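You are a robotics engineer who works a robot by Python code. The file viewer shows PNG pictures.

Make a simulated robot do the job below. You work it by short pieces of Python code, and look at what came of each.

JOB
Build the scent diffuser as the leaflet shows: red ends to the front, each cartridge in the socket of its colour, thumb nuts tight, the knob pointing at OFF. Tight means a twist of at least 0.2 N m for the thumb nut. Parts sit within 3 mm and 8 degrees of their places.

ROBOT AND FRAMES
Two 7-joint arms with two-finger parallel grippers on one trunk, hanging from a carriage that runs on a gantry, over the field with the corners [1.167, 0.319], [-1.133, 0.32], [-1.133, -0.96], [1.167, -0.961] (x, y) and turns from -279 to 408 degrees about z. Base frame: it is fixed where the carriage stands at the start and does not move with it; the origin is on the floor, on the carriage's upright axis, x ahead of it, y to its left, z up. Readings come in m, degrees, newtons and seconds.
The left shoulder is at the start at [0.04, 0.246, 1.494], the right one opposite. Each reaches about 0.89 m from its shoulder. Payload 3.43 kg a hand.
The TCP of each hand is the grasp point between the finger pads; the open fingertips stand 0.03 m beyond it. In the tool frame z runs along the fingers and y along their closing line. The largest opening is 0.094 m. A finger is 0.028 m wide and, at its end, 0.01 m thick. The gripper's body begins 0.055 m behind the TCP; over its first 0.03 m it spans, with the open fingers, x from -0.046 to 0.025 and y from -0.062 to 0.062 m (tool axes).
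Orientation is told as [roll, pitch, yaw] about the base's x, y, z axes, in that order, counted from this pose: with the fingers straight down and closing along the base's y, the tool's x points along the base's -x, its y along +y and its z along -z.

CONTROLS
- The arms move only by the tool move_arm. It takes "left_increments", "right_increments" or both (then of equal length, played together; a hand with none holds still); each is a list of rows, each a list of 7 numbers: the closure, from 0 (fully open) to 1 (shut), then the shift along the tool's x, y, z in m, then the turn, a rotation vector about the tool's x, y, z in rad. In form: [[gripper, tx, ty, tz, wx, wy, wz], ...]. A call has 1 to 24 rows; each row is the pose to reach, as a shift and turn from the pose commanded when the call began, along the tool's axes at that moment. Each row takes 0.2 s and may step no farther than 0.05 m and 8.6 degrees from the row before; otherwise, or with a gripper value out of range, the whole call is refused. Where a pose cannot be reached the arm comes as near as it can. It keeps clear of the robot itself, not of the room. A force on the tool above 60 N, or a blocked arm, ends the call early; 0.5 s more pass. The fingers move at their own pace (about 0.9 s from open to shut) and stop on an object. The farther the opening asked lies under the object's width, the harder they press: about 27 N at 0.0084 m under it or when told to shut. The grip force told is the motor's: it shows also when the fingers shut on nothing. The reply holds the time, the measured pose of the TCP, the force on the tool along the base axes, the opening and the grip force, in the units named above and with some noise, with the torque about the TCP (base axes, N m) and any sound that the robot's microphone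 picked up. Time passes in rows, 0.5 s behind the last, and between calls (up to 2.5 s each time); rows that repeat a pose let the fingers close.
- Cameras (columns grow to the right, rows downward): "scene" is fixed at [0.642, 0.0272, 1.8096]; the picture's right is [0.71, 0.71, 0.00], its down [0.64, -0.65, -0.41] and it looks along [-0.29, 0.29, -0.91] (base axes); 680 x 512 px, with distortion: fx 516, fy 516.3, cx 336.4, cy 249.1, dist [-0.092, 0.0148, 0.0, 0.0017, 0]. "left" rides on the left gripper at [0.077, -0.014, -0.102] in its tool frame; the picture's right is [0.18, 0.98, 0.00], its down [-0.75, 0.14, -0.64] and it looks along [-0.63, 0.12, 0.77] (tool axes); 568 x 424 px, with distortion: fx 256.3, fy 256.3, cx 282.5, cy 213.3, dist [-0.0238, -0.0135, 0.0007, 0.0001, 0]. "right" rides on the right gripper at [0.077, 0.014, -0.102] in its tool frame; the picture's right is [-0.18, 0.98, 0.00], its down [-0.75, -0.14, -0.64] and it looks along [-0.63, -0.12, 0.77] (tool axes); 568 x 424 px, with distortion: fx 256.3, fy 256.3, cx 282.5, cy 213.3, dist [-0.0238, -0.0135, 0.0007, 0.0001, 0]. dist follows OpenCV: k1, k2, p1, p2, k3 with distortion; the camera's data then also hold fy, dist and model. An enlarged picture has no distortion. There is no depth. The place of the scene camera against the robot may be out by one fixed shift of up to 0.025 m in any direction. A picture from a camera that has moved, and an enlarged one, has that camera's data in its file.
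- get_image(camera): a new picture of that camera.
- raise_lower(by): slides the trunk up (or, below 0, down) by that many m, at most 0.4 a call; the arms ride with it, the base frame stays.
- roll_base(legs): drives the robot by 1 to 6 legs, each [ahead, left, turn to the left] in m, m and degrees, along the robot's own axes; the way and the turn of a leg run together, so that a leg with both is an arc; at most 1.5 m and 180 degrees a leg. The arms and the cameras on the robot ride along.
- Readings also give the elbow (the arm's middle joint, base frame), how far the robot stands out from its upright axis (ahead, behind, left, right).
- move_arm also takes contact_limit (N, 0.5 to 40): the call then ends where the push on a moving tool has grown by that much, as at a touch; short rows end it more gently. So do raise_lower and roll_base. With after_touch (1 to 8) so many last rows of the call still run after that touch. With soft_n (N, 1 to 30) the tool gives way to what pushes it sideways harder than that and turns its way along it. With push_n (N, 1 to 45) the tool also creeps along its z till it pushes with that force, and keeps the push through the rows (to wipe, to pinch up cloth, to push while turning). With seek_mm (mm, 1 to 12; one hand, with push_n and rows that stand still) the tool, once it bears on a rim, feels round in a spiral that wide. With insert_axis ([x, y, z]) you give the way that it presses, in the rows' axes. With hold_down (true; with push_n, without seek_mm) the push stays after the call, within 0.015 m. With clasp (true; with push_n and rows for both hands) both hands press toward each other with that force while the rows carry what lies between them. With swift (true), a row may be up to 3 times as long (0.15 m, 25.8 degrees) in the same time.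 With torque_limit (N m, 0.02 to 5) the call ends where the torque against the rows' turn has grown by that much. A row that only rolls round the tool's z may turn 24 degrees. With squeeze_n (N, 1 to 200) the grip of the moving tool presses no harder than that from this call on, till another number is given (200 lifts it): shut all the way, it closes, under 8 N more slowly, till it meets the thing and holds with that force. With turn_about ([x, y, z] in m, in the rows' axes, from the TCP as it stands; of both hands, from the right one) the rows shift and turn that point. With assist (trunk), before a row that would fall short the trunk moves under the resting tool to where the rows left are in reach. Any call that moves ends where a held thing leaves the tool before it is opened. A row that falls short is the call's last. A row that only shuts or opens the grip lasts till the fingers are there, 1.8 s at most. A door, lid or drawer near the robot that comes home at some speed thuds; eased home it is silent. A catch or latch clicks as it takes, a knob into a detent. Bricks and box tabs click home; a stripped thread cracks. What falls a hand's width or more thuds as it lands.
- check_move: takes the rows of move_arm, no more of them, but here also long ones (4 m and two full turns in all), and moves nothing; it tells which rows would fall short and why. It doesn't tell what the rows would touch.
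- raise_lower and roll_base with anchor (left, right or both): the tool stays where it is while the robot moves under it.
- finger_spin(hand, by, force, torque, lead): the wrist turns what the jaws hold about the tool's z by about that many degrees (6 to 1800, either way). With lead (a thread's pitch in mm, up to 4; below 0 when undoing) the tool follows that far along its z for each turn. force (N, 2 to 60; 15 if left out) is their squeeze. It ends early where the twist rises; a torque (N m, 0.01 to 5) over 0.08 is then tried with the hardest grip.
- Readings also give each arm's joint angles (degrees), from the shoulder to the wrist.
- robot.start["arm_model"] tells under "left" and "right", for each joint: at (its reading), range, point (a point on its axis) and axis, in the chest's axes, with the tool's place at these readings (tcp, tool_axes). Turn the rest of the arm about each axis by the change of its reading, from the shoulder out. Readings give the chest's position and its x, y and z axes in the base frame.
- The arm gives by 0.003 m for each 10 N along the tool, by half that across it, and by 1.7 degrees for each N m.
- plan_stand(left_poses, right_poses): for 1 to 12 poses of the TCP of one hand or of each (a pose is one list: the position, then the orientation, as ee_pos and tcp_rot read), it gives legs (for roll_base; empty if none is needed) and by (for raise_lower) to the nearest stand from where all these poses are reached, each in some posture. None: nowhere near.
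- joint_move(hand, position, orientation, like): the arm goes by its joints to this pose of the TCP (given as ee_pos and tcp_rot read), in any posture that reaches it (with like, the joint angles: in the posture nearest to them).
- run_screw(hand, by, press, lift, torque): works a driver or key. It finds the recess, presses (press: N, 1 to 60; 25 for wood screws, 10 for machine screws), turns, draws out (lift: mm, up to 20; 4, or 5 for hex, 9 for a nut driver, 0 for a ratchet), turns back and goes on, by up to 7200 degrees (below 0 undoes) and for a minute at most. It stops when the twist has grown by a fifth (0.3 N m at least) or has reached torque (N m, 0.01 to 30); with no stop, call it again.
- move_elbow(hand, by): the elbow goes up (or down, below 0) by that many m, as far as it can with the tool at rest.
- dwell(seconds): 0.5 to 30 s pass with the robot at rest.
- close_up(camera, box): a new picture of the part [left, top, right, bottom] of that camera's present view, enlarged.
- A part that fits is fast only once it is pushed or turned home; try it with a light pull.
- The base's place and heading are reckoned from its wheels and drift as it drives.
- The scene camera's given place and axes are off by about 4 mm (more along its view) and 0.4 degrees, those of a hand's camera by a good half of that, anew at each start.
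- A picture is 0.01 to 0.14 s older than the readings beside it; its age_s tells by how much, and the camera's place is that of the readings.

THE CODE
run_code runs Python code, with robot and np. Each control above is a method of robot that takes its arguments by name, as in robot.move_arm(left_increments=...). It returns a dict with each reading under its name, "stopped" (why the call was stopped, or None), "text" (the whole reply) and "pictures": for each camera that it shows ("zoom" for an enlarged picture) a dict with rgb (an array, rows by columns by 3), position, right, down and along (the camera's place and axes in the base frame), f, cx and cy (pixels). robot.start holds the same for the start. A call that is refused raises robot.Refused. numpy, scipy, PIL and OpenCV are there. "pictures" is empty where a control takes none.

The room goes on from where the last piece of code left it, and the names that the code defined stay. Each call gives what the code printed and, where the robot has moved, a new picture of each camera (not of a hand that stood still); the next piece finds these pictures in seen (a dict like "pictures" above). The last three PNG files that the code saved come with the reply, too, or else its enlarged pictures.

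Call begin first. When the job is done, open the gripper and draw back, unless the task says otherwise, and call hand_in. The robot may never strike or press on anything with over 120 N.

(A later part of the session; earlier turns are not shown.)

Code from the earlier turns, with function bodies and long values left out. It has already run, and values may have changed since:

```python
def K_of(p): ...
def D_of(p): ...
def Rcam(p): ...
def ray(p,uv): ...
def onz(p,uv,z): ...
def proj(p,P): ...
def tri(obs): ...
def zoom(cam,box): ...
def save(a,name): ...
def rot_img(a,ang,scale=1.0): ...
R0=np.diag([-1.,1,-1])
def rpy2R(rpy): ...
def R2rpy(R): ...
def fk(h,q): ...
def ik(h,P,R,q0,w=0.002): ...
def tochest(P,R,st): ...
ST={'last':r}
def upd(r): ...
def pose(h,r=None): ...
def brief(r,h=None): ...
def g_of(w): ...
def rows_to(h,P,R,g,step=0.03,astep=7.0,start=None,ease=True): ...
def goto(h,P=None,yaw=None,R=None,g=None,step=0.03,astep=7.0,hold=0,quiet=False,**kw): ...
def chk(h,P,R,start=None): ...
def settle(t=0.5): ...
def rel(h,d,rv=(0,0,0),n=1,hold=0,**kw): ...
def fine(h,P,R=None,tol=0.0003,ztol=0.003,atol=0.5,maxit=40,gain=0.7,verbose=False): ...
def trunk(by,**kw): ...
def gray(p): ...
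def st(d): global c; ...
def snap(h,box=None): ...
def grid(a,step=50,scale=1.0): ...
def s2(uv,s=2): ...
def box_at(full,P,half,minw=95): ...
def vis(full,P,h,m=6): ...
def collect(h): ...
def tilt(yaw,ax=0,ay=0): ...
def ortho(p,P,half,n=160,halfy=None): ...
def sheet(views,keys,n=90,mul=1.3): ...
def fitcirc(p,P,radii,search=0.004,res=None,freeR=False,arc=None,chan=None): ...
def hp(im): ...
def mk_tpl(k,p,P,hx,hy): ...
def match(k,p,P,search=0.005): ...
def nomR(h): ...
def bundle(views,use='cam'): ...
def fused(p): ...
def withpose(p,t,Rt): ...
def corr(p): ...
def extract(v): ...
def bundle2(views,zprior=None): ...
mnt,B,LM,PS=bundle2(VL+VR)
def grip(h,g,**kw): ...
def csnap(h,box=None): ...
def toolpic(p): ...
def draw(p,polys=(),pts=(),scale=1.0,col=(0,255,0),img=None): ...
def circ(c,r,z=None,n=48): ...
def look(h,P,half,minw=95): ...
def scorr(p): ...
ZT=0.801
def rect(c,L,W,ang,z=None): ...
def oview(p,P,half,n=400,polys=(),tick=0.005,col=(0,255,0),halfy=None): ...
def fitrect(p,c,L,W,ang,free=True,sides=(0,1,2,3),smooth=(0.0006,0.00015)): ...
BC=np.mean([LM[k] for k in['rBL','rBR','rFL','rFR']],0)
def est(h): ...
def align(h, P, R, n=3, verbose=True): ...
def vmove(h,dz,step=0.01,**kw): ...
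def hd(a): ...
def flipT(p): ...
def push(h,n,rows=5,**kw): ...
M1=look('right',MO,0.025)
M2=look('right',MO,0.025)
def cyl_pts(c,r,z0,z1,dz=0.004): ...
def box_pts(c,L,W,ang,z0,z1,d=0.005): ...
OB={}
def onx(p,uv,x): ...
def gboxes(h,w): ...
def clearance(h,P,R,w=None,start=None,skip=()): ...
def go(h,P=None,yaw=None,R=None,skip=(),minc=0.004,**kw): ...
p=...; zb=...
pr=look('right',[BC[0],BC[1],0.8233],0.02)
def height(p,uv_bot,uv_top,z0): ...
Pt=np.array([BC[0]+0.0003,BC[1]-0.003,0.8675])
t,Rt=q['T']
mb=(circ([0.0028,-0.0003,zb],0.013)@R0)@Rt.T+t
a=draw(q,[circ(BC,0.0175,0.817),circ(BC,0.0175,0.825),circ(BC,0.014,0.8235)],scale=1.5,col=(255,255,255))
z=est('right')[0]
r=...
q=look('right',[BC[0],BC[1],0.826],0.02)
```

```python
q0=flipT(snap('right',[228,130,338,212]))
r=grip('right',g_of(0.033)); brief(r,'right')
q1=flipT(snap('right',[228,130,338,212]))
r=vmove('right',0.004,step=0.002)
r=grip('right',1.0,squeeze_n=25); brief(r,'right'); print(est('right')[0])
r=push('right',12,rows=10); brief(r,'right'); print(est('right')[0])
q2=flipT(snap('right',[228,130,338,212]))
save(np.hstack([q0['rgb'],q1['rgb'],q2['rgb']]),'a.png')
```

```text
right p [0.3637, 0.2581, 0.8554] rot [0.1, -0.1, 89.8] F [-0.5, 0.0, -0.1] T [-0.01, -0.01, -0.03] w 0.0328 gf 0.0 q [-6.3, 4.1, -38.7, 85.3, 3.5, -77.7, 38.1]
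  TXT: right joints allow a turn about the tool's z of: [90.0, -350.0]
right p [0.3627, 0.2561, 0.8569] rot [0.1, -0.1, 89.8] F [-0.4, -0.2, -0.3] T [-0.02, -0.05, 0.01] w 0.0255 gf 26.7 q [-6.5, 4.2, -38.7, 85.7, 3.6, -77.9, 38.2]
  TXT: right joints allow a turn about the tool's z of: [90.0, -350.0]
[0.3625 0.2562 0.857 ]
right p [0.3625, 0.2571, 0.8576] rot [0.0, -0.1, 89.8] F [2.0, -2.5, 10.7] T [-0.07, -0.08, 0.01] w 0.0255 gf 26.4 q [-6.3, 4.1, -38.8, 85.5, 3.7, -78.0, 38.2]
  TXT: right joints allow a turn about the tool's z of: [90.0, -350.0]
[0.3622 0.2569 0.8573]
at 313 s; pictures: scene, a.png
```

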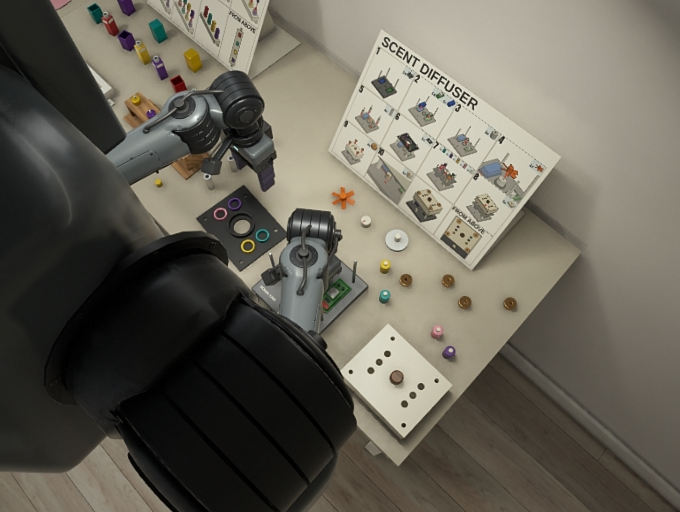

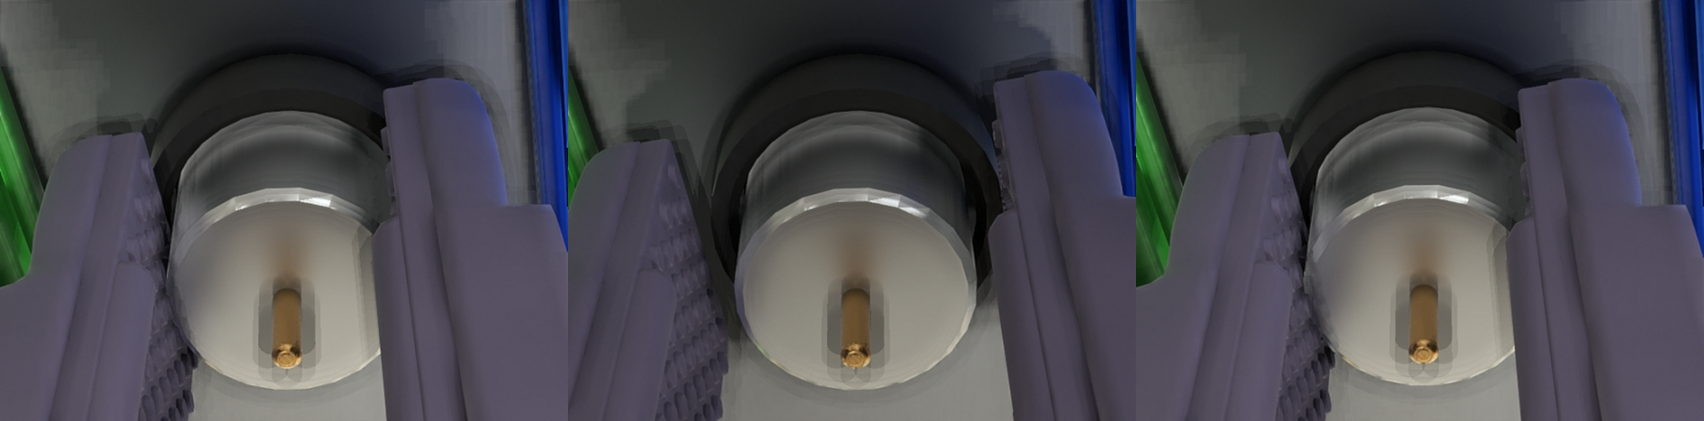

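```python
for i in range(5):
    r=rel('right',[0,0,0.0015],hold=2,contact_limit=8); print(r['right_ee_pos'],r['right_force'],r['stopped'],[l for l in r['text'].split('\n') if 'heard' in l])
    if r['right_force'][2]<-3 or r['stopped']: break
q3=flipT(snap('right',[228,130,338,212])); save(q3['rgb'],'a.png')
```

```text
[0.3625, 0.2572, 0.8577] [0.9, -2.3, 9.0] None []
[0.3624, 0.2572, 0.8577] [1.2, 0.5, 2.9] None []
[0.3625, 0.2572, 0.8578] [0.7, 0.2, -0.1] None []
[0.3643, 0.2574, 0.8604] [-1.3, 0.1, -1.7] None []
[0.3625, 0.2567, 0.8603] [-1.1, 0.1, -0.8] None []
at 317 s; pictures: scene, right, a.png
```

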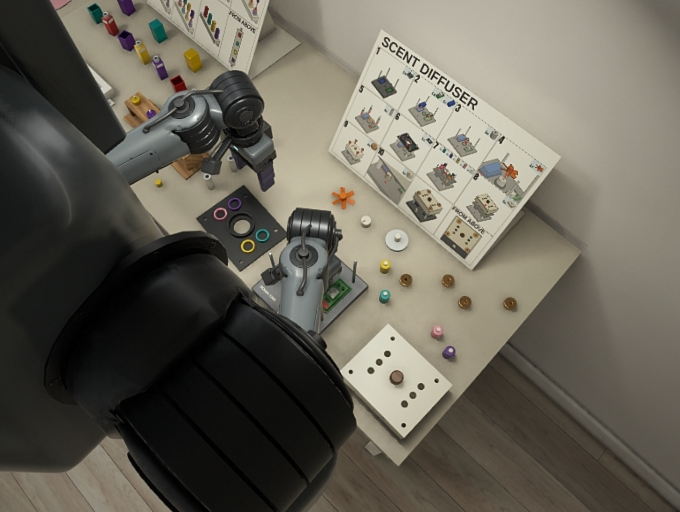

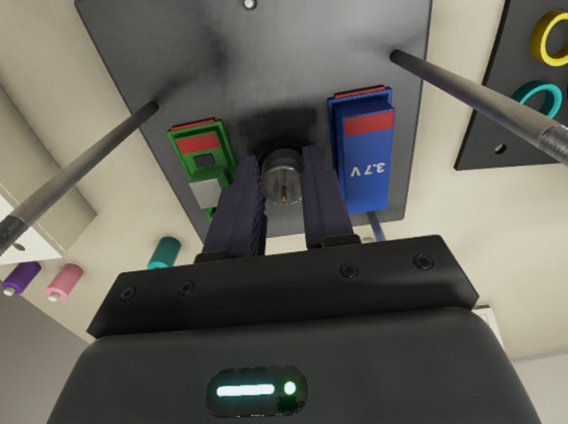

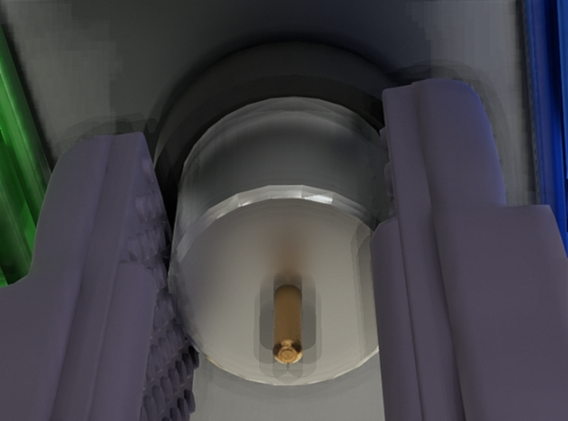

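```python
r=vmove('right',-0.006,step=0.001,contact_limit=3); brief(r,'right')
r=grip('right',g_of(0.033)); r=vmove('right',0.006,step=0.002); print(est('right')[0])
r=grip('right',1.0,squeeze_n=200); brief(r,'right'); print(est('right')[0])
q1=flipT(snap('right',[228,130,338,212]))
r=push('right',20,rows=12); brief(r,'right'); print(est('right')[0])
q2=flipT(snap('right',[228,130,338,212]))
save(np.hstack([q1['rgb'],q2['rgb']]),'a.png')
```

```text
right p [0.3638, 0.2566, 0.8578] rot [0.1, -0.1, 89.8] F [-0.5, 0.2, 1.0] T [-0.04, 0.0, 0.0] w 0.0255 gf 27.3 q [-6.5, 4.3, -38.8, 85.8, 3.7, -77.9, 38.1]
STOPPED: stopped in row 7 (right hand): the force on the tool changed by as much as was asked; the commanded pose now lies on the row's line, as far along as the tool got
  TXT: right joints allow a turn about the tool's z of: [90.0, -350.0] | stopped in row 7 (right hand): the force on the tool changed by as much as was asked; the commanded pose now lies on the row's line, as far along as the tool got
[0.3626 0.2566 0.8632]
right p [0.3628, 0.2566, 0.8629] rot [0.1, -0.1, 89.8] F [1.0, -0.5, 0.3] T [0.01, 0.02, 0.01] w 0.0254 gf 27.5 q [-6.7, 4.4, -38.8, 86.9, 3.8, -78.8, 38.1]
  TXT: right joints allow a turn about the tool's z of: [100.0, -350.0]
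[0.3626 0.2565 0.8631]
right p [0.3625, 0.2581, 0.8606] rot [0.1, -0.2, 89.8] F [3.7, -2.1, 17.6] T [0.02, -0.1, -0.02] w 0.0254 gf 27.2 q [-6.4, 4.2, -39.0, 86.0, 3.9, -78.2, 38.1]
  TXT: right joints allow a turn about the tool's z of: [90.0, -350.0]
[0.3616 0.2583 0.8599]
at 325 s; pictures: scene, a.png
```

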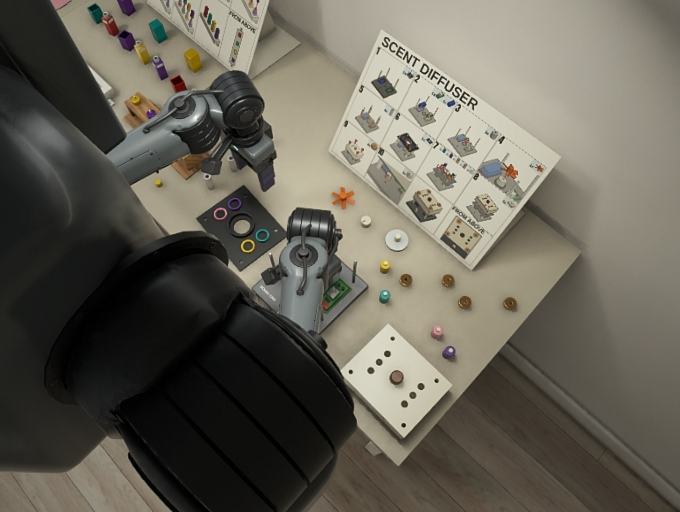

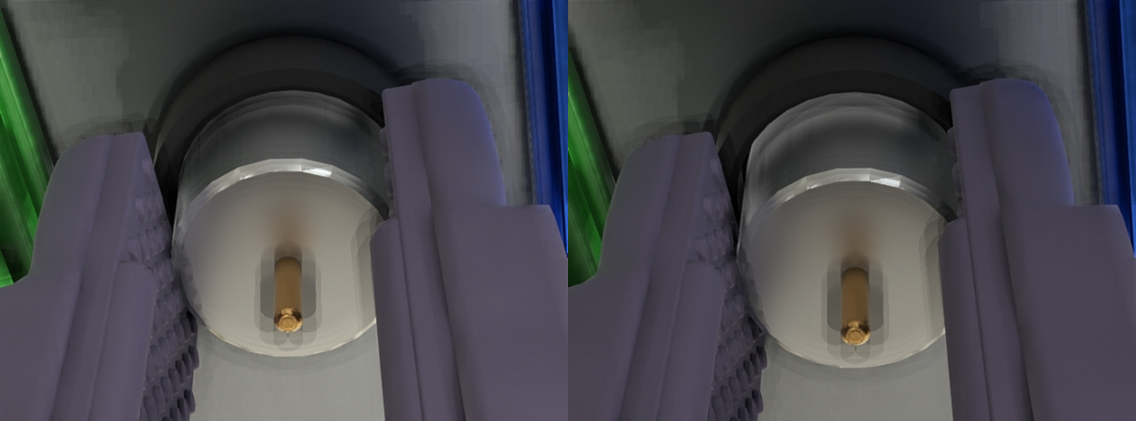

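```python
r=vmove('right',0.005,step=0.0025); brief(r,'right')
r=grip('right',g_of(0.04)); r=vmove('right',0.04,step=0.01)
settle(); q1=look('right',[BC[0],BC[1],0.84],0.02)
go('right',[BC[0],BC[1],0.975],yaw=90,quiet=True,minc=0.003)
go('right',[BC[0]+0.03,BC[1],0.975],yaw=170,quiet=True)
settle(); q2=look('right',[BC[0],BC[1],0.84],0.02)
go('right',[0.56,0.25,0.98],yaw=90,quiet=True)
save(np.hstack([draw(q,[circ(BC,0.013,0.839),circ(BC,0.0015,0.850)]) for q in (q1,q2)]),'a.png')
FAN=np.array([0.268,0.425,0.815])
go('left',[0.24,0.39,0.95],yaw=90,quiet=True); settle(); F1=look('left',FAN,0.03); K1=look('left',[0.337,0.432,0.815],0.015); SP1=look('left',[0.302,0.366,0.85],0.02)
go('left',[0.22,0.42,0.94],yaw=10,quiet=True); settle(); F2=look('left',FAN,0.03); K2=look('left',[0.337,0.432,0.815],0.015); SP2=look('left',[0.302,0.366,0.85],0.02)
save(np.hstack([F1['rgb'],F2['rgb']]),'b.png')
```

```text
right p [0.3625, 0.2582, 0.8607] rot [0.2, -0.2, 89.8] F [-0.7, -0.7, 4.2] T [0.05, -0.01, 0.0] w 0.0254 gf 26.8 q [-6.5, 4.2, -38.7, 86.2, 3.8, -78.2, 38.0]
  TXT: right joints allow a turn about the tool's z of: [90.0, -350.0]
at 341 s; pictures: scene, right, left, a.png, b.png
```

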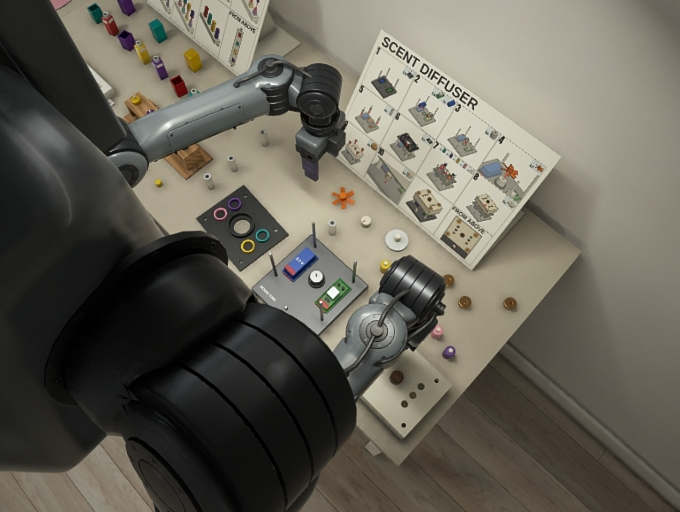

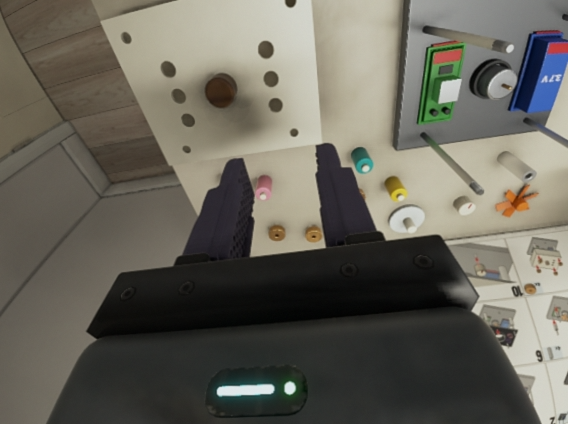

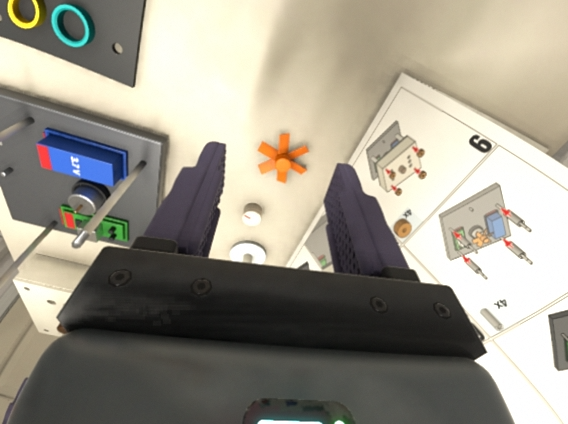

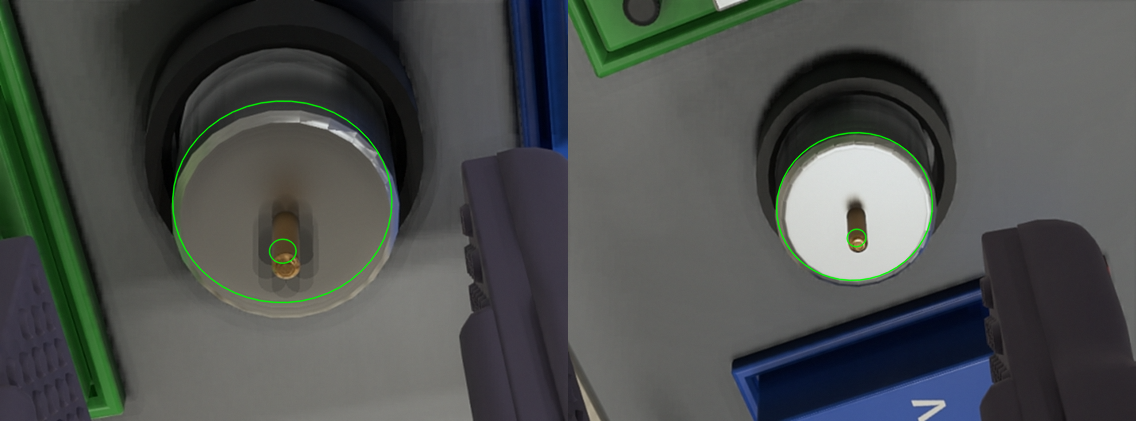

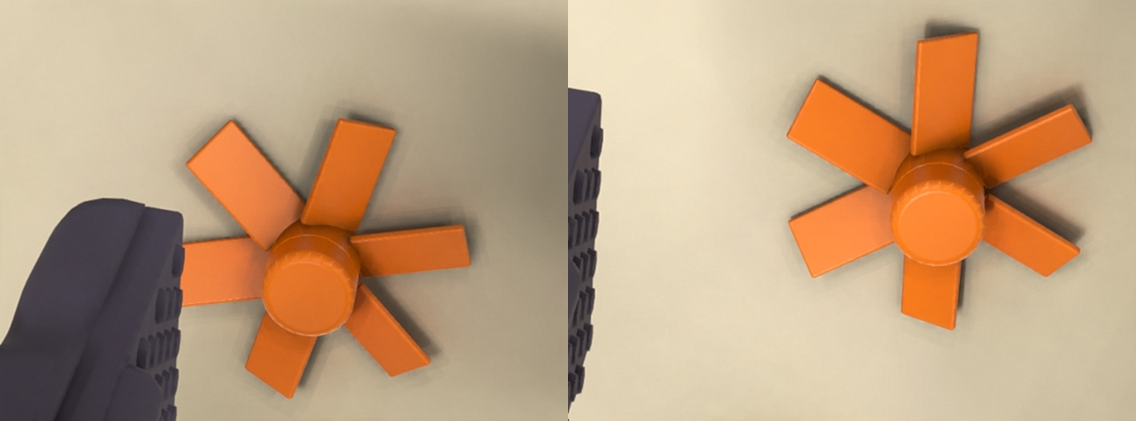

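```python
print('shaft tip',tri([(q1,(286,267)),(q2,(858-568,243))]))
print('motor top',tri([(q1,(286,215)),(q2,(858-568,210))]))
print('hub top',tri([(F1,(308,294)),(F2,(935-568,226))]))
bl={'a1':[(F1,(339,119)),(F2,(1090-568,142))],'a2':[(F1,(395,128)),(F2,(1072-568,103))]}
for z in (0.815,0.818,0.821):
    print(z,[fitcirc(q,[0.2745,0.43,z],[0.0072],search=0.006,freeR=True)[:2] for q in (F1,F2)])
print([onz(F1,uv,0.805) for uv in [(339,119),(395,128),(464,225),(469,264),(429,362),(394,376),(290,398),(246,368),(188,163),(232,120)]])
print([onz(F2,(uv[0]-568,uv[1]),0.805) for uv in [(919,42),(976,33),(1072,103),(1090,142),(1080,250),(1046,276),(954,329),(902,313),(812,277),(790,222),(787,134),(818,79)]])
```

```text
shaft tip (array([0.3621, 0.2595, 0.8529]), [0.0005, 0.0005])
motor top (array([0.3621, 0.2592, 0.8409]), [0.0006, 0.0006])
hub top (array([0.263 , 0.4377, 0.8189]), [0.0003, 0.0003])
0.815 [(array([0.2738, 0.4239, 0.815 ]), array([0.0073])), (array([0.2729, 0.4238, 0.815 ]), array([0.007]))]
0.818 [(array([0.2769, 0.435 , 0.818 ]), array([0.007])), (array([0.2712, 0.4238, 0.818 ]), array([0.0072]))]
0.821 [(array([0.2766, 0.4355, 0.821 ]), array([0.0071])), (array([0.2701, 0.4239, 0.821 ]), array([0.0072]))]
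[array([0.2616, 0.412 , 0.805 ]), array([0.2522, 0.4118, 0.805 ]), array([0.2381, 0.4267, 0.805 ]), array([0.236 , 0.4338, 0.805 ]), array([0.2401, 0.4547, 0.805 ]), array([0.246 , 0.4588, 0.805 ]), array([0.2647, 0.4671, 0.805 ]), array([0.2733, 0.4621, 0.805 ]), array([0.2858, 0.4242, 0.805 ]), array([0.279 , 0.4154, 0.805 ])]
[array([0.2401, 0.4265, 0.805 ]), array([0.2354, 0.4346, 0.805 ]), array([0.241 , 0.4539, 0.805 ]), array([0.2464, 0.4596, 0.805 ]), array([0.266 , 0.4665, 0.805 ]), array([0.273, 0.463, 0.805]), array([0.2894, 0.4515, 0.805 ]), array([0.2894, 0.4414, 0.805 ]), array([0.2879, 0.4236, 0.805 ]), array([0.2786, 0.4167, 0.805 ]), array([0.2628, 0.4113, 0.805 ]), array([0.2517, 0.4132, 0.805 ])]
at 341 s; pictures: none, as the robot has not moved
```

```python
FAN=np.array([0.263,0.4377,0.819]); OB['motor']=cyl_pts(BC,0.013,0.82,0.841)
print([fitcirc(q,FAN,[0.007],search=0.002,freeR=True)[:2] for q in (F1,F2)])
go('left',[FAN[0],FAN[1],0.92],yaw=90,g=g_of(0.032),quiet=True)
trunk(-0.05,anchor='left'); print(ST['last']['chest position'],ST['last']['right_ee_pos'])
go('left',[FAN[0],FAN[1],0.865],yaw=90,quiet=True,step=0.015); settle()
p=look('left',FAN,0.015); c,rr,_=fitcirc(p,FAN,[0.007],search=0.003,freeR=True); t,Rt=p['T']; print(c,rr,'tool',Rt.T@(c-t),R2rpy(Rt))
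save(draw(p,[circ(c,rr[0])]),'a.png')
r=rel('left',np.array([c[0],c[1],0.841])-t,n=8,hold=1,contact_limit=3); brief(r,'left'); print(est('left')[0])
p=look('left',FAN,0.015); c,rr,_=fitcirc(p,FAN,[0.007],search=0.003,freeR=True); t,Rt=p['T']; print(c,rr,'tool',Rt.T@(c-t),R2rpy(Rt))
save(draw(p,[circ(c,rr[0])]),'b.png')
```

```text
[(array([0.2631, 0.4382, 0.819 ]), array([0.0072])), (array([0.2636, 0.4384, 0.819 ]), array([0.0071]))]
[0.3405, -0.0425, 1.4465] [0.5609, 0.2503, 0.9323]
[0.2631 0.4385 0.819 ] [0.007] tool [-0.     -0.0001  0.0471] [-0.0197  0.1779 90.1745]
left p [0.2634, 0.4383, 0.8402] rot [0.0, 0.2, 90.2] F [0.3, -0.1, -0.2] T [0.02, 0.02, 0.04] w 0.0315 gf 0.1 q [16.9, -7.3, -22.0, 60.1, 0.2, -78.6, 20.6]
  TXT: left joints allow a turn about the tool's z of: [330.0, -20.0]
[0.2637 0.4379 0.8406]
[0.2635 0.4378 0.819 ] [0.0071] tool [0.0001 0.0002 0.0216] [-0.0506  0.1663 90.2057]
at 349 s; pictures: scene, right, left, a.png, b.png
```

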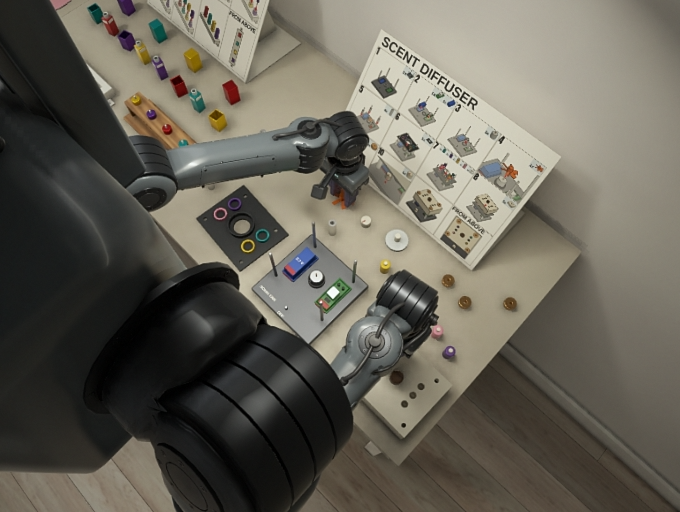

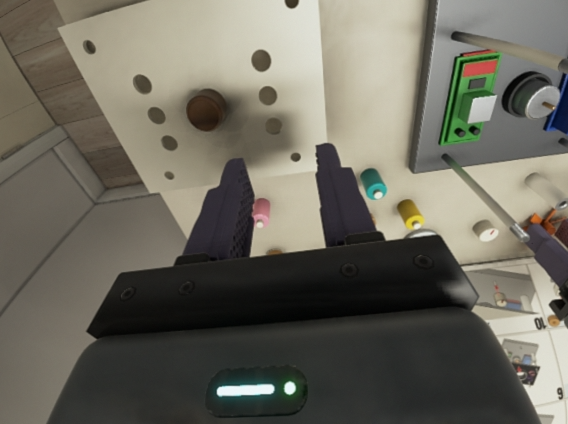

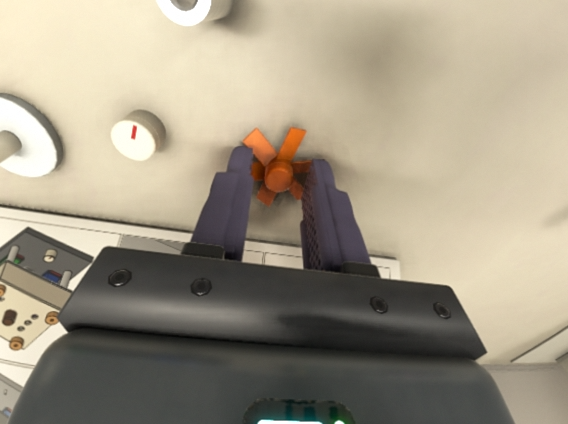

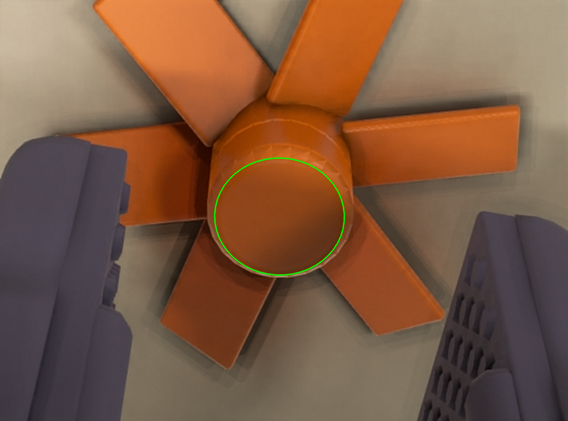

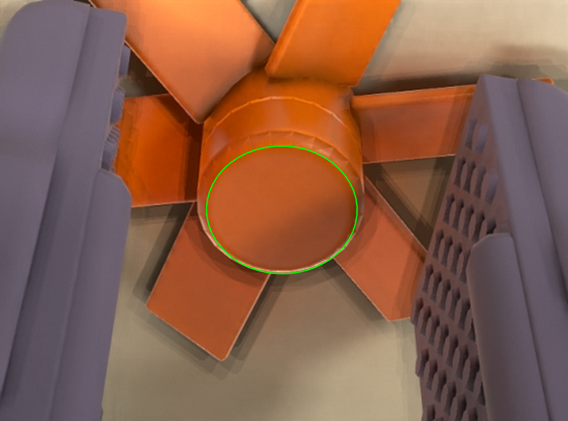

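```python
pa=flipT(snap('left',[228,115,338,197]))
r=grip('left',1.0,squeeze_n=20); brief(r,'left'); zg=est('left')[0][2]
r=vmove('left',0.03)
pb=flipT(snap('left',[228,115,338,197])); 
ca,_,_=fitcirc(pa,[0,0,0.819-zg],[0.0071],search=0.002); cb,_,_=fitcirc(pb,[0,0,0.819-zg],[0.0071],search=0.002); print(ca,cb)
save(np.hstack([draw(pa,[circ(ca,0.0071)]),draw(pb,[circ(cb,0.0071)])]),'a.png')
vmove('left',0.05,step=0.02); trunk(0.05); print(ST['last']['chest position'],ST['last']['left_ee_pos'])
go('right',[0.66,0.26,0.98],yaw=80,quiet=True)
go('left',[0.30,0.38,0.978],yaw=90,quiet=True)
go('left',[BC[0],BC[1],0.978],yaw=90,quiet=True)
go('left',[BC[0],BC[1],0.925],yaw=90,quiet=True,step=0.012); settle()
ST_TIP=np.array([0.3621,0.2595,0.853])
p=look('left',ST_TIP,0.018); save(draw(p,[circ(ST_TIP,0.0015),circ(ST_TIP,0.013,0.841)],scale=1.5),'b.png')
```

```text
left p [0.2634, 0.4383, 0.8402] rot [-0.1, 0.1, 89.7] F [-0.2, -0.5, -0.3] T [-0.02, -0.02, 0.0] w 0.0144 gf 15.5 q [17.0, -7.2, -22.0, 60.0, 0.0, -78.5, 20.3]
  TXT: left joints allow a turn about the tool's z of: [330.0, -20.0]
[-0.0002  0.0001 -0.0213] [-0.0006 -0.0002 -0.0213]
[0.3403, -0.0438, 1.49] [0.2636, 0.4374, 0.9702]
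at 360 s; pictures: scene, right, left, a.png, b.png
```

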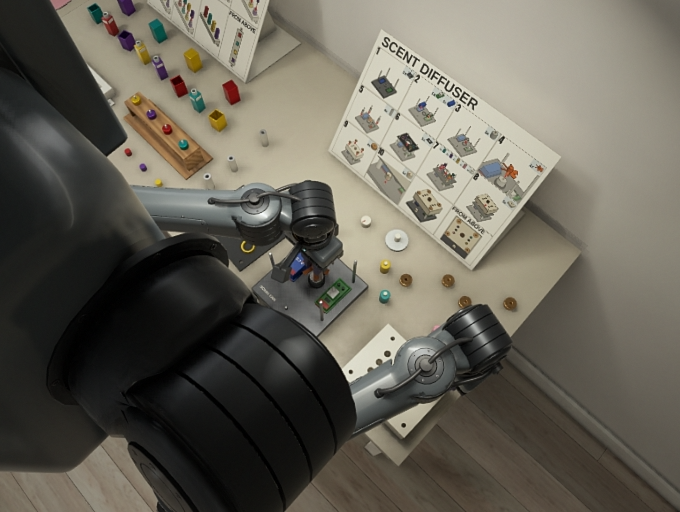

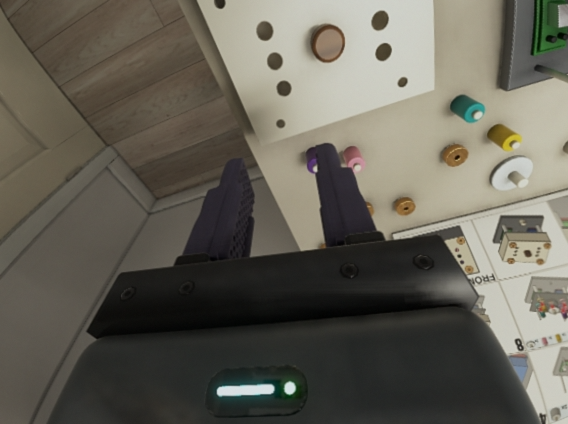

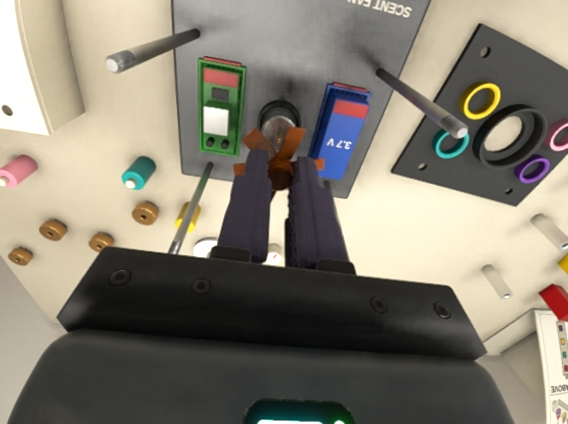

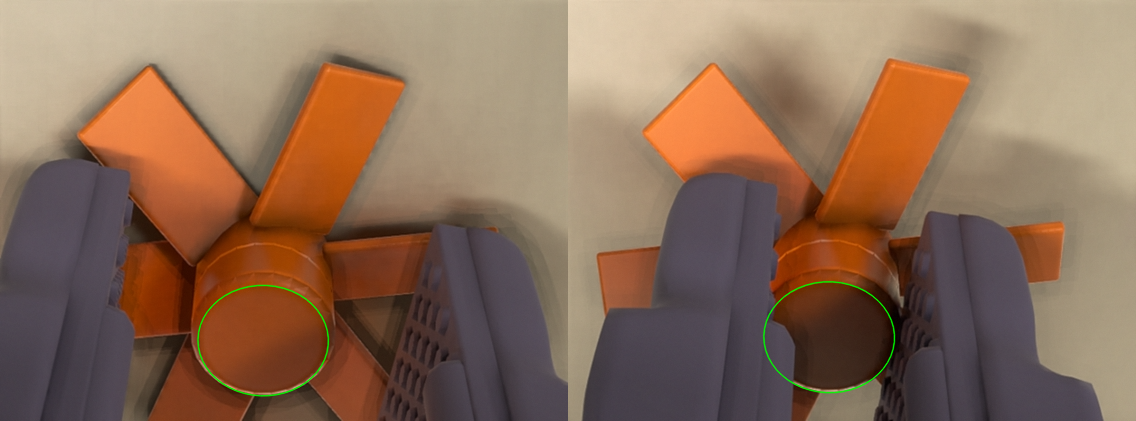

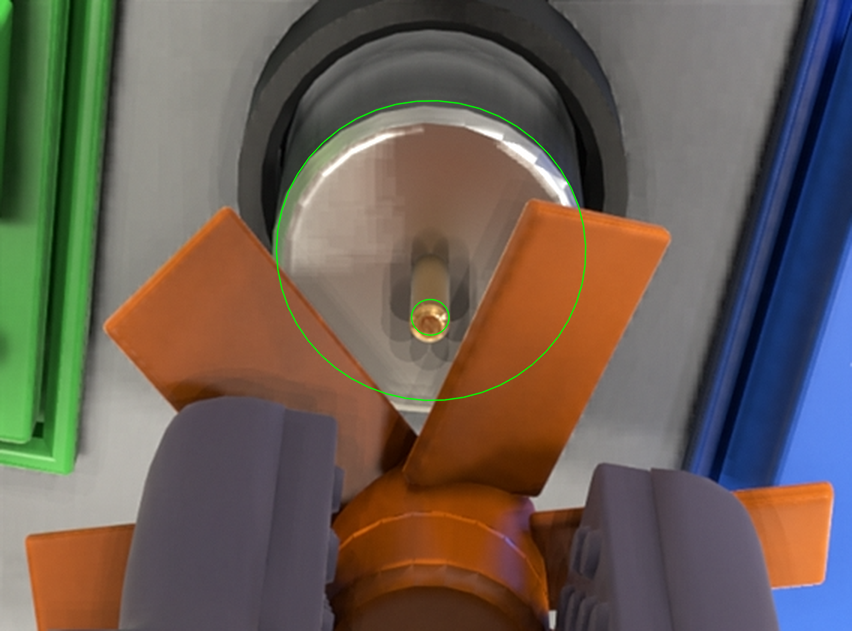

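```python
FO=np.array([-0.0006,-0.0002,0.801-zg])
def held(h,off,T=None):
    t,Rt=T or est(h); return t+Rt@(R0@np.array(off))
Pt=np.array([0.3621-0.0002,0.2595+0.0006,0.8965])
go('left',Pt+[0,0,0.003],yaw=90,quiet=True,step=0.006,contact_limit=3)
align('left',Pt,rpy2R([0,0,90]),n=2)
p=look('left',ST_TIP-[0,0,0.005],0.015); hb=held('left',FO,p['T']); print(hb)
a=draw(p,[circ(ST_TIP,0.0015),circ(ST_TIP,0.0015,0.841),circ(ST_TIP,0.0121,0.841),circ(BC,0.0175,0.817)],scale=1.5); save(draw(p,[circ(hb,0.008)],scale=1.5,img=a,col=(255,255,255)),'a.png')
```

```text
align err [-0.4  0.3 -0.9] [ 0.  -0.1 89.7]
[0.3617 0.2599 0.8563]
at 362 s; pictures: scene, left, a.png
```

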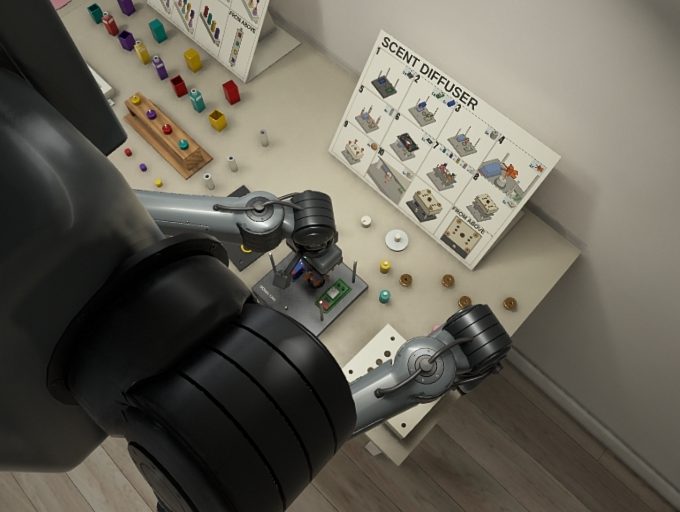

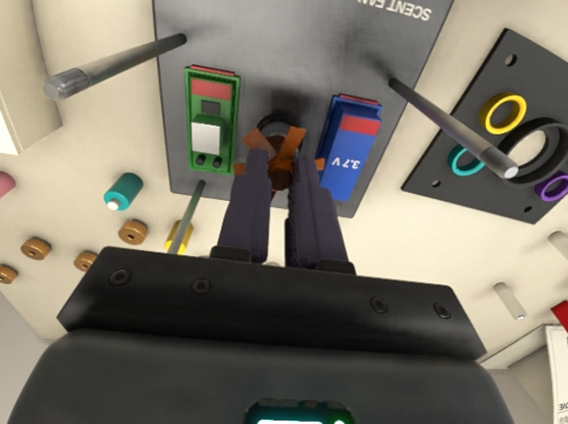

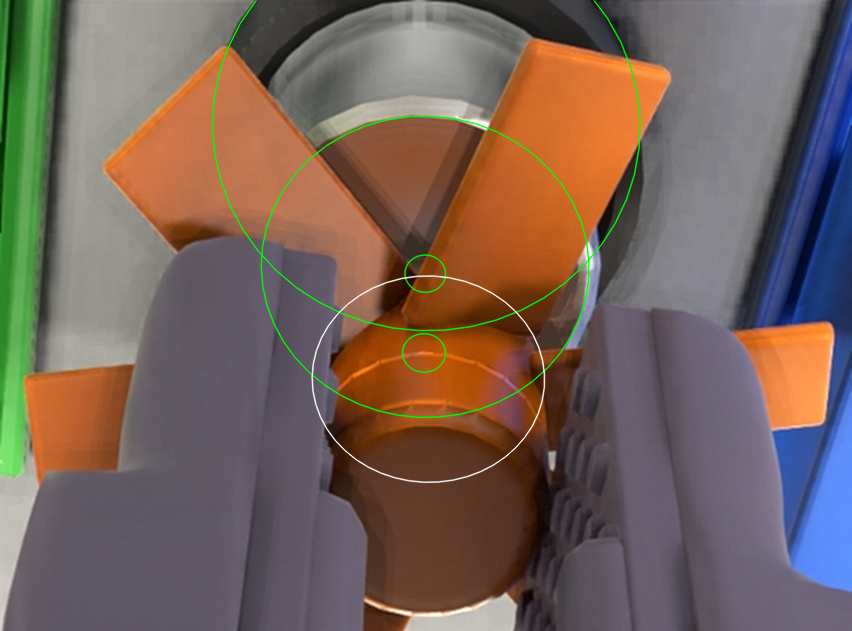

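```python
rel('left',[0.0003,-0.0003,0],hold=1)
r=vmove('left',-0.016,step=0.0008,contact_limit=3); brief(r,'left'); print(held('left',FO))
p=look('left',ST_TIP-[0,0,0.005],0.018); hb=held('left',FO,p['T'])
a=draw(p,[circ(ST_TIP,0.0121,0.841),circ(BC,0.0175,0.817)]); save(draw(p,[circ(hb,0.008)],img=a,col=(255,255,255)),'a.png')
```

```text
left p [0.3619, 0.2588, 0.8823] rot [0.0, 0.0, 89.8] F [0.8, -0.9, 0.9] T [0.01, 0.03, 0.05] w 0.0144 gf 15.8 q [-0.8, -0.6, -47.5, 82.5, 7.4, -82.3, 37.4]
STOPPED: stopped in row 21 (left hand): the force on the tool changed by as much as was asked; the commanded pose now lies on the row's line, as far along as the tool got
  TXT: left joints allow a turn about the tool's z of: [360.0, -80.0] | heard: snap | stopped in row 21 (left hand): the force on the tool changed by as much as was asked; the commanded pose now lies on the row's line, as far along as the tool got
[0.362  0.2589 0.8431]
at 367 s; pictures: scene, left, a.png
```

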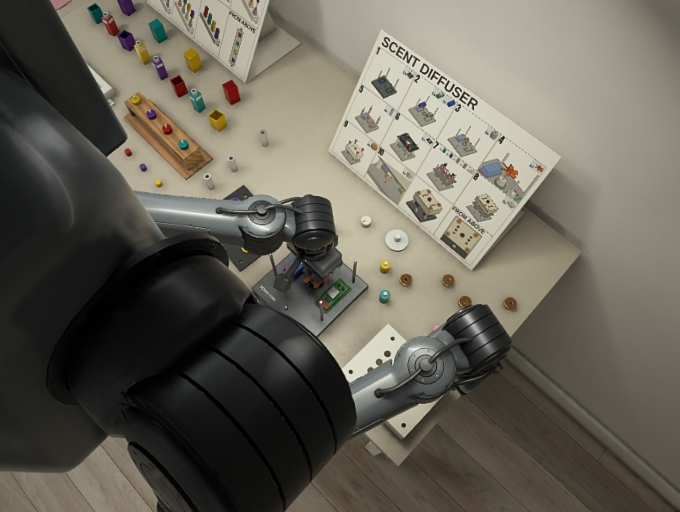

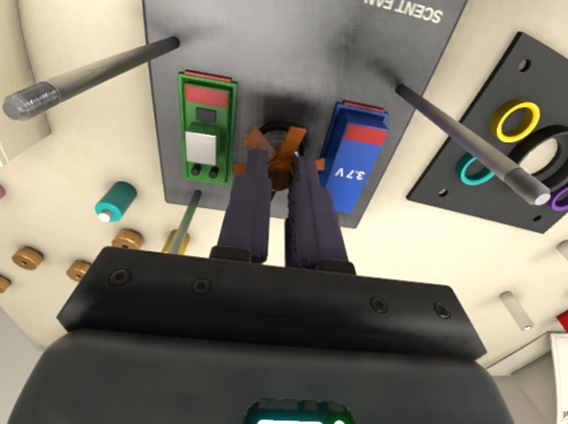

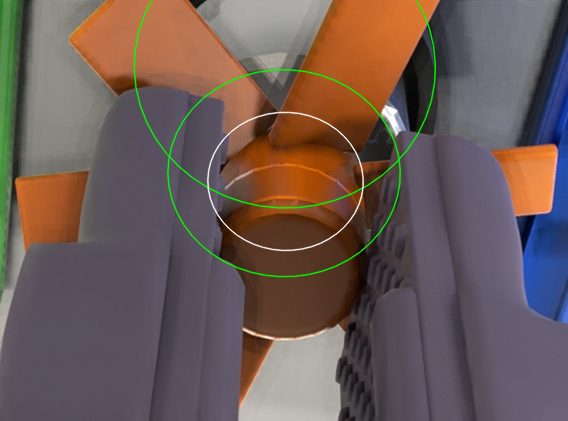

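```python
r=push('left',6); brief(r,'left'); print(held('left',FO))
r=vmove('left',0.0012); r=grip('left',g_of(0.03)); r=vmove('left',0.04,step=0.01); settle()
p=look('left',[BC[0],BC[1],0.85],0.03); c,_,_=fitcirc(p,[BC[0],BC[1],0.861],[0.0071],search=0.003); print('hub',c); save(draw(p,[circ(c,0.0071)]),'a.png')
OB['fan']=np.vstack([cyl_pts(BC,0.027,0.843,0.851),cyl_pts(BC,0.008,0.85,0.861)])
go('left',[BC[0],BC[1],0.975],yaw=90,quiet=True)
go('left',[0.302,0.366,0.975],yaw=90,quiet=True)
go('left',[0.302,0.366,0.935],yaw=90,quiet=True); settle()
SP3=look('left',[0.302,0.366,0.84],0.02)
save(np.hstack([SP1['rgb'],SP2['rgb'],SP3['rgb']]),'b.png')
```

```text
left p [0.3622, 0.2589, 0.8822] rot [0.0, 0.0, 89.8] F [-0.8, -2.4, 8.6] T [-0.07, 0.06, 0.0] w 0.0144 gf 15.6 q [-0.7, -0.7, -47.6, 82.3, 7.5, -82.3, 37.4]
  TXT: left joints allow a turn about the tool's z of: [360.0, -80.0]
[0.3623 0.259  0.843 ]
hub [0.3625 0.2592 0.861 ]
at 376 s; pictures: scene, left, a.png, b.png
```

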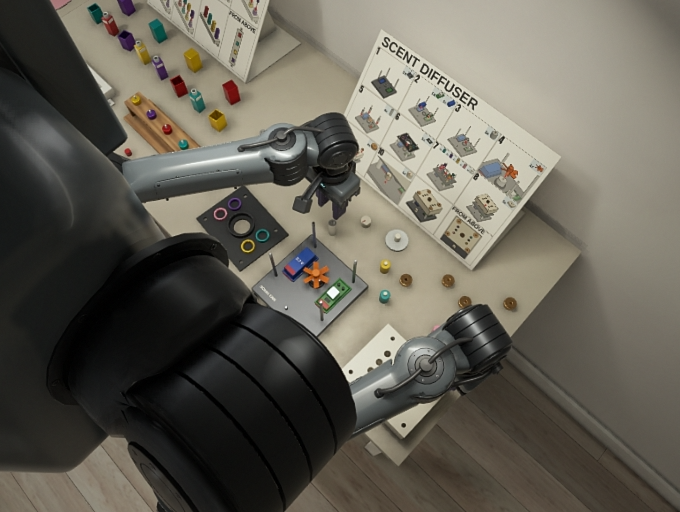

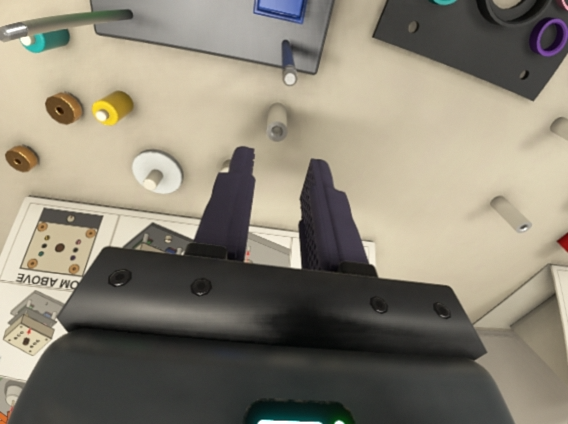

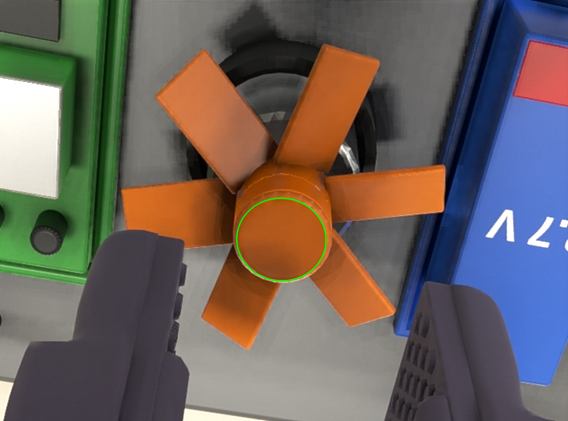

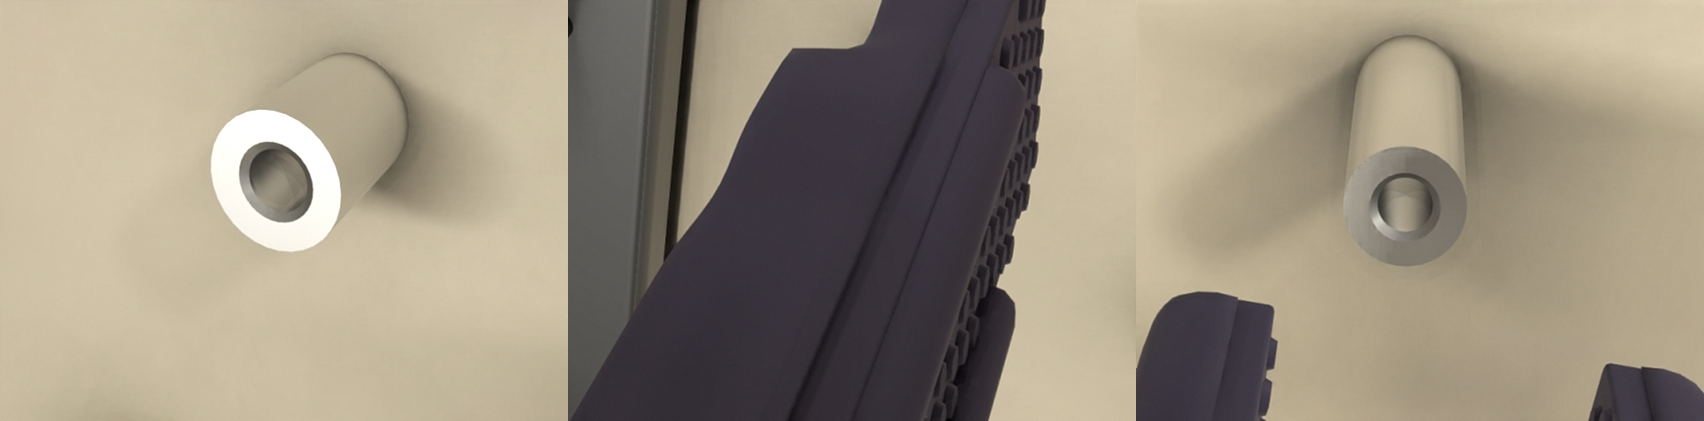

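```python
X,e=tri([(SP1,(276,181)),(SP3,(1405-1136,207))]); print(X,e)
for z in (0.849,0.851,0.853):
    print(z,[fitcirc(q,[X[0],X[1],z],[0.008,0.0045],search=0.002,freeR=True)[:2] for q in (SP1,SP3)])
print(height(SP3,(270,35),(269,147),ZT), onz(SP3,(270,35),ZT))
print(fitcirc(SP3,[X[0],X[1],0.8505],[0.0035],search=0.001,freeR=True))
```

```text
[0.3043 0.3635 0.8458] [0.0, 0.0]
0.849 [(array([0.3035, 0.3628, 0.849 ]), array([0.0079, 0.0045])), (array([0.3045, 0.3623, 0.849 ]), array([0.0079, 0.0045]))]
0.851 [(array([0.303 , 0.3623, 0.851 ]), array([0.0078, 0.0045])), (array([0.3046, 0.3615, 0.851 ]), array([0.0078, 0.0045]))]
0.853 [(array([0.3025, 0.3618, 0.853 ]), array([0.0077, 0.0044])), (array([0.3048, 0.3607, 0.853 ]), array([0.0077, 0.0044]))]
0.04604433339803993 [0.306  0.3554 0.801 ]
(array([0.3057, 0.3629, 0.8505]), array([0.003]), np.float64(1.735835952653831))
at 376 s; pictures: none, as the robot has not moved
```

```python
def heard(r): return [l for l in r['text'].split('\n') if l.startswith('heard')]
def pick_cyl(h,name,X,radii,ztcp,yaw,openw,squeeze=18,search=0.004,hover=0.025,lift=0.03,off=0.0,zbot=ZT):
    X=np.array(X,float); R=rpy2R([0,0,yaw]); o=-off*hd(yaw)
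    go(h,np.array([X[0],X[1],max(ztcp+hover,X[2]+0.038)])+o,yaw=yaw,g=g_of(openw),quiet=True,step=0.015,skip=(name,)); settle()
    p=look(h,X,max(radii)*1.6); c,_,s=fitcirc(p,X,radii,search=search); t,Rt=p['T']; im1=draw(p,[circ(c,r_) for r_ in radii])
    print(name,'seen at',c,'score',round(s,2),'shift',((c-X)*1000).round(1))
    P2=np.array([c[0],c[1],ztcp])+o; cl=clearance(h,P2,R,skip=(name,))
    if cl[0]<0.003: raise RuntimeError('too close '+str(cl))
    r=rel(h,P2-t,n=int(np.linalg.norm(P2-t)/0.004)+1,hold=1,contact_limit=3)
    if r['stopped']: brief(r,h); save(im1,'a.png'); raise RuntimeError('touched on the way down')
    p=look(h,X,max(radii)*1.6); c2,_,s=fitcirc(p,c,radii,search=0.002); t,Rt=p['T']; e=R0@(Rt.T@(c2-t)); print('before grip',(e*1000).round(1),'tcp',t)
    if abs(e[1])>0.0012 or abs(e[0]-off)>0.0025:
        rel(h,Rt@(R0@np.array([e[0]-off,e[1],0])),hold=1)
    r=grip(h,1.0,squeeze_n=squeeze); zg=(est(h)[0][2]+t[2])/2; print('gripped w',r[h+'_gripper_width'],'F',r[h+'_gripper_force'],'zg',round(zg,4))
    OB.pop(name,None)
    r=vmove(h,lift)
    if r['stopped'] or heard(r): brief(r,h)
    full=flipT(snap(h)); Xt=np.array([off,0,X[2]-zg]); pb=flipT(snap(h,box_at(full,Xt-[0,0,0.008],max(radii)*1.8)))
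    cb,_,s=fitcirc(pb,Xt,radii,search=0.003); print('in hand',(cb*1000).round(1),round(s,2))
    im2=draw(pb,[circ(cb,r_) for r_ in radii]+[circ(cb,max(radii),zbot-zg)])
    save(np.hstack([im1,im2]),'pick_'+name+'.png')
    return np.array([cb[0],cb[1],zbot-zg])
def tcp_for(off,X,yaw): return np.array(X,float)-rpy2R([0,0,yaw])@(R0@np.array(off))
def over_rod(h,off,k,yaw=90,gap=0.022):
    X=LM[k]; P=tcp_for(off,X+[0,0,gap],yaw)
    p0=pose(h)[0]
    if p0[2]<P[2]-0.003: go(h,[p0[0],p0[1],P[2]],quiet=True)
    go(h,P,yaw=yaw,quiet=True); align(h,P,rpy2R([0,0,yaw]),n=1,verbose=False)
    p=look(h,X,0.008); c,_,s=fitcirc(p,X,[0.002],search=0.0025); hb=held(h,off,p['T'])
    print(k,'seen',((c-X)*1000).round(1),round(s,2),'part-rod',((hb-c)*1000).round(1),R2rpy(p['T'][1]).round(1))
    save(draw(p,[circ(c,0.002),circ(hb,0.008)]),'rod.png')
    return c-hb
SO=pick_cyl('left','sp4',[0.3043,0.3633,0.847],[0.008,0.0045],0.864,90,0.032)
print(SO)
d=over_rod('left',SO,'rBL')
```

```text
sp4 seen at [0.3038 0.3632 0.847 ] score 6.06 shift [-0.5 -0.1  0. ]
before grip [  0.8  -0.6 -17.4] tcp [0.3029 0.3615 0.8644]
gripped w 0.0148 F 16.6 zg 0.8644
in hand [  1.6   0.1 -17.4] 5.14
[ 0.0016  0.0001 -0.0634]
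rBL seen [-0.7 -0.5  0. ] 1.94 part-rod [-0.3 -0.8 20.9] [-0.1  0.4 89.8]
at 385 s; pictures: scene, left, pick_sp4.png, rod.png
```

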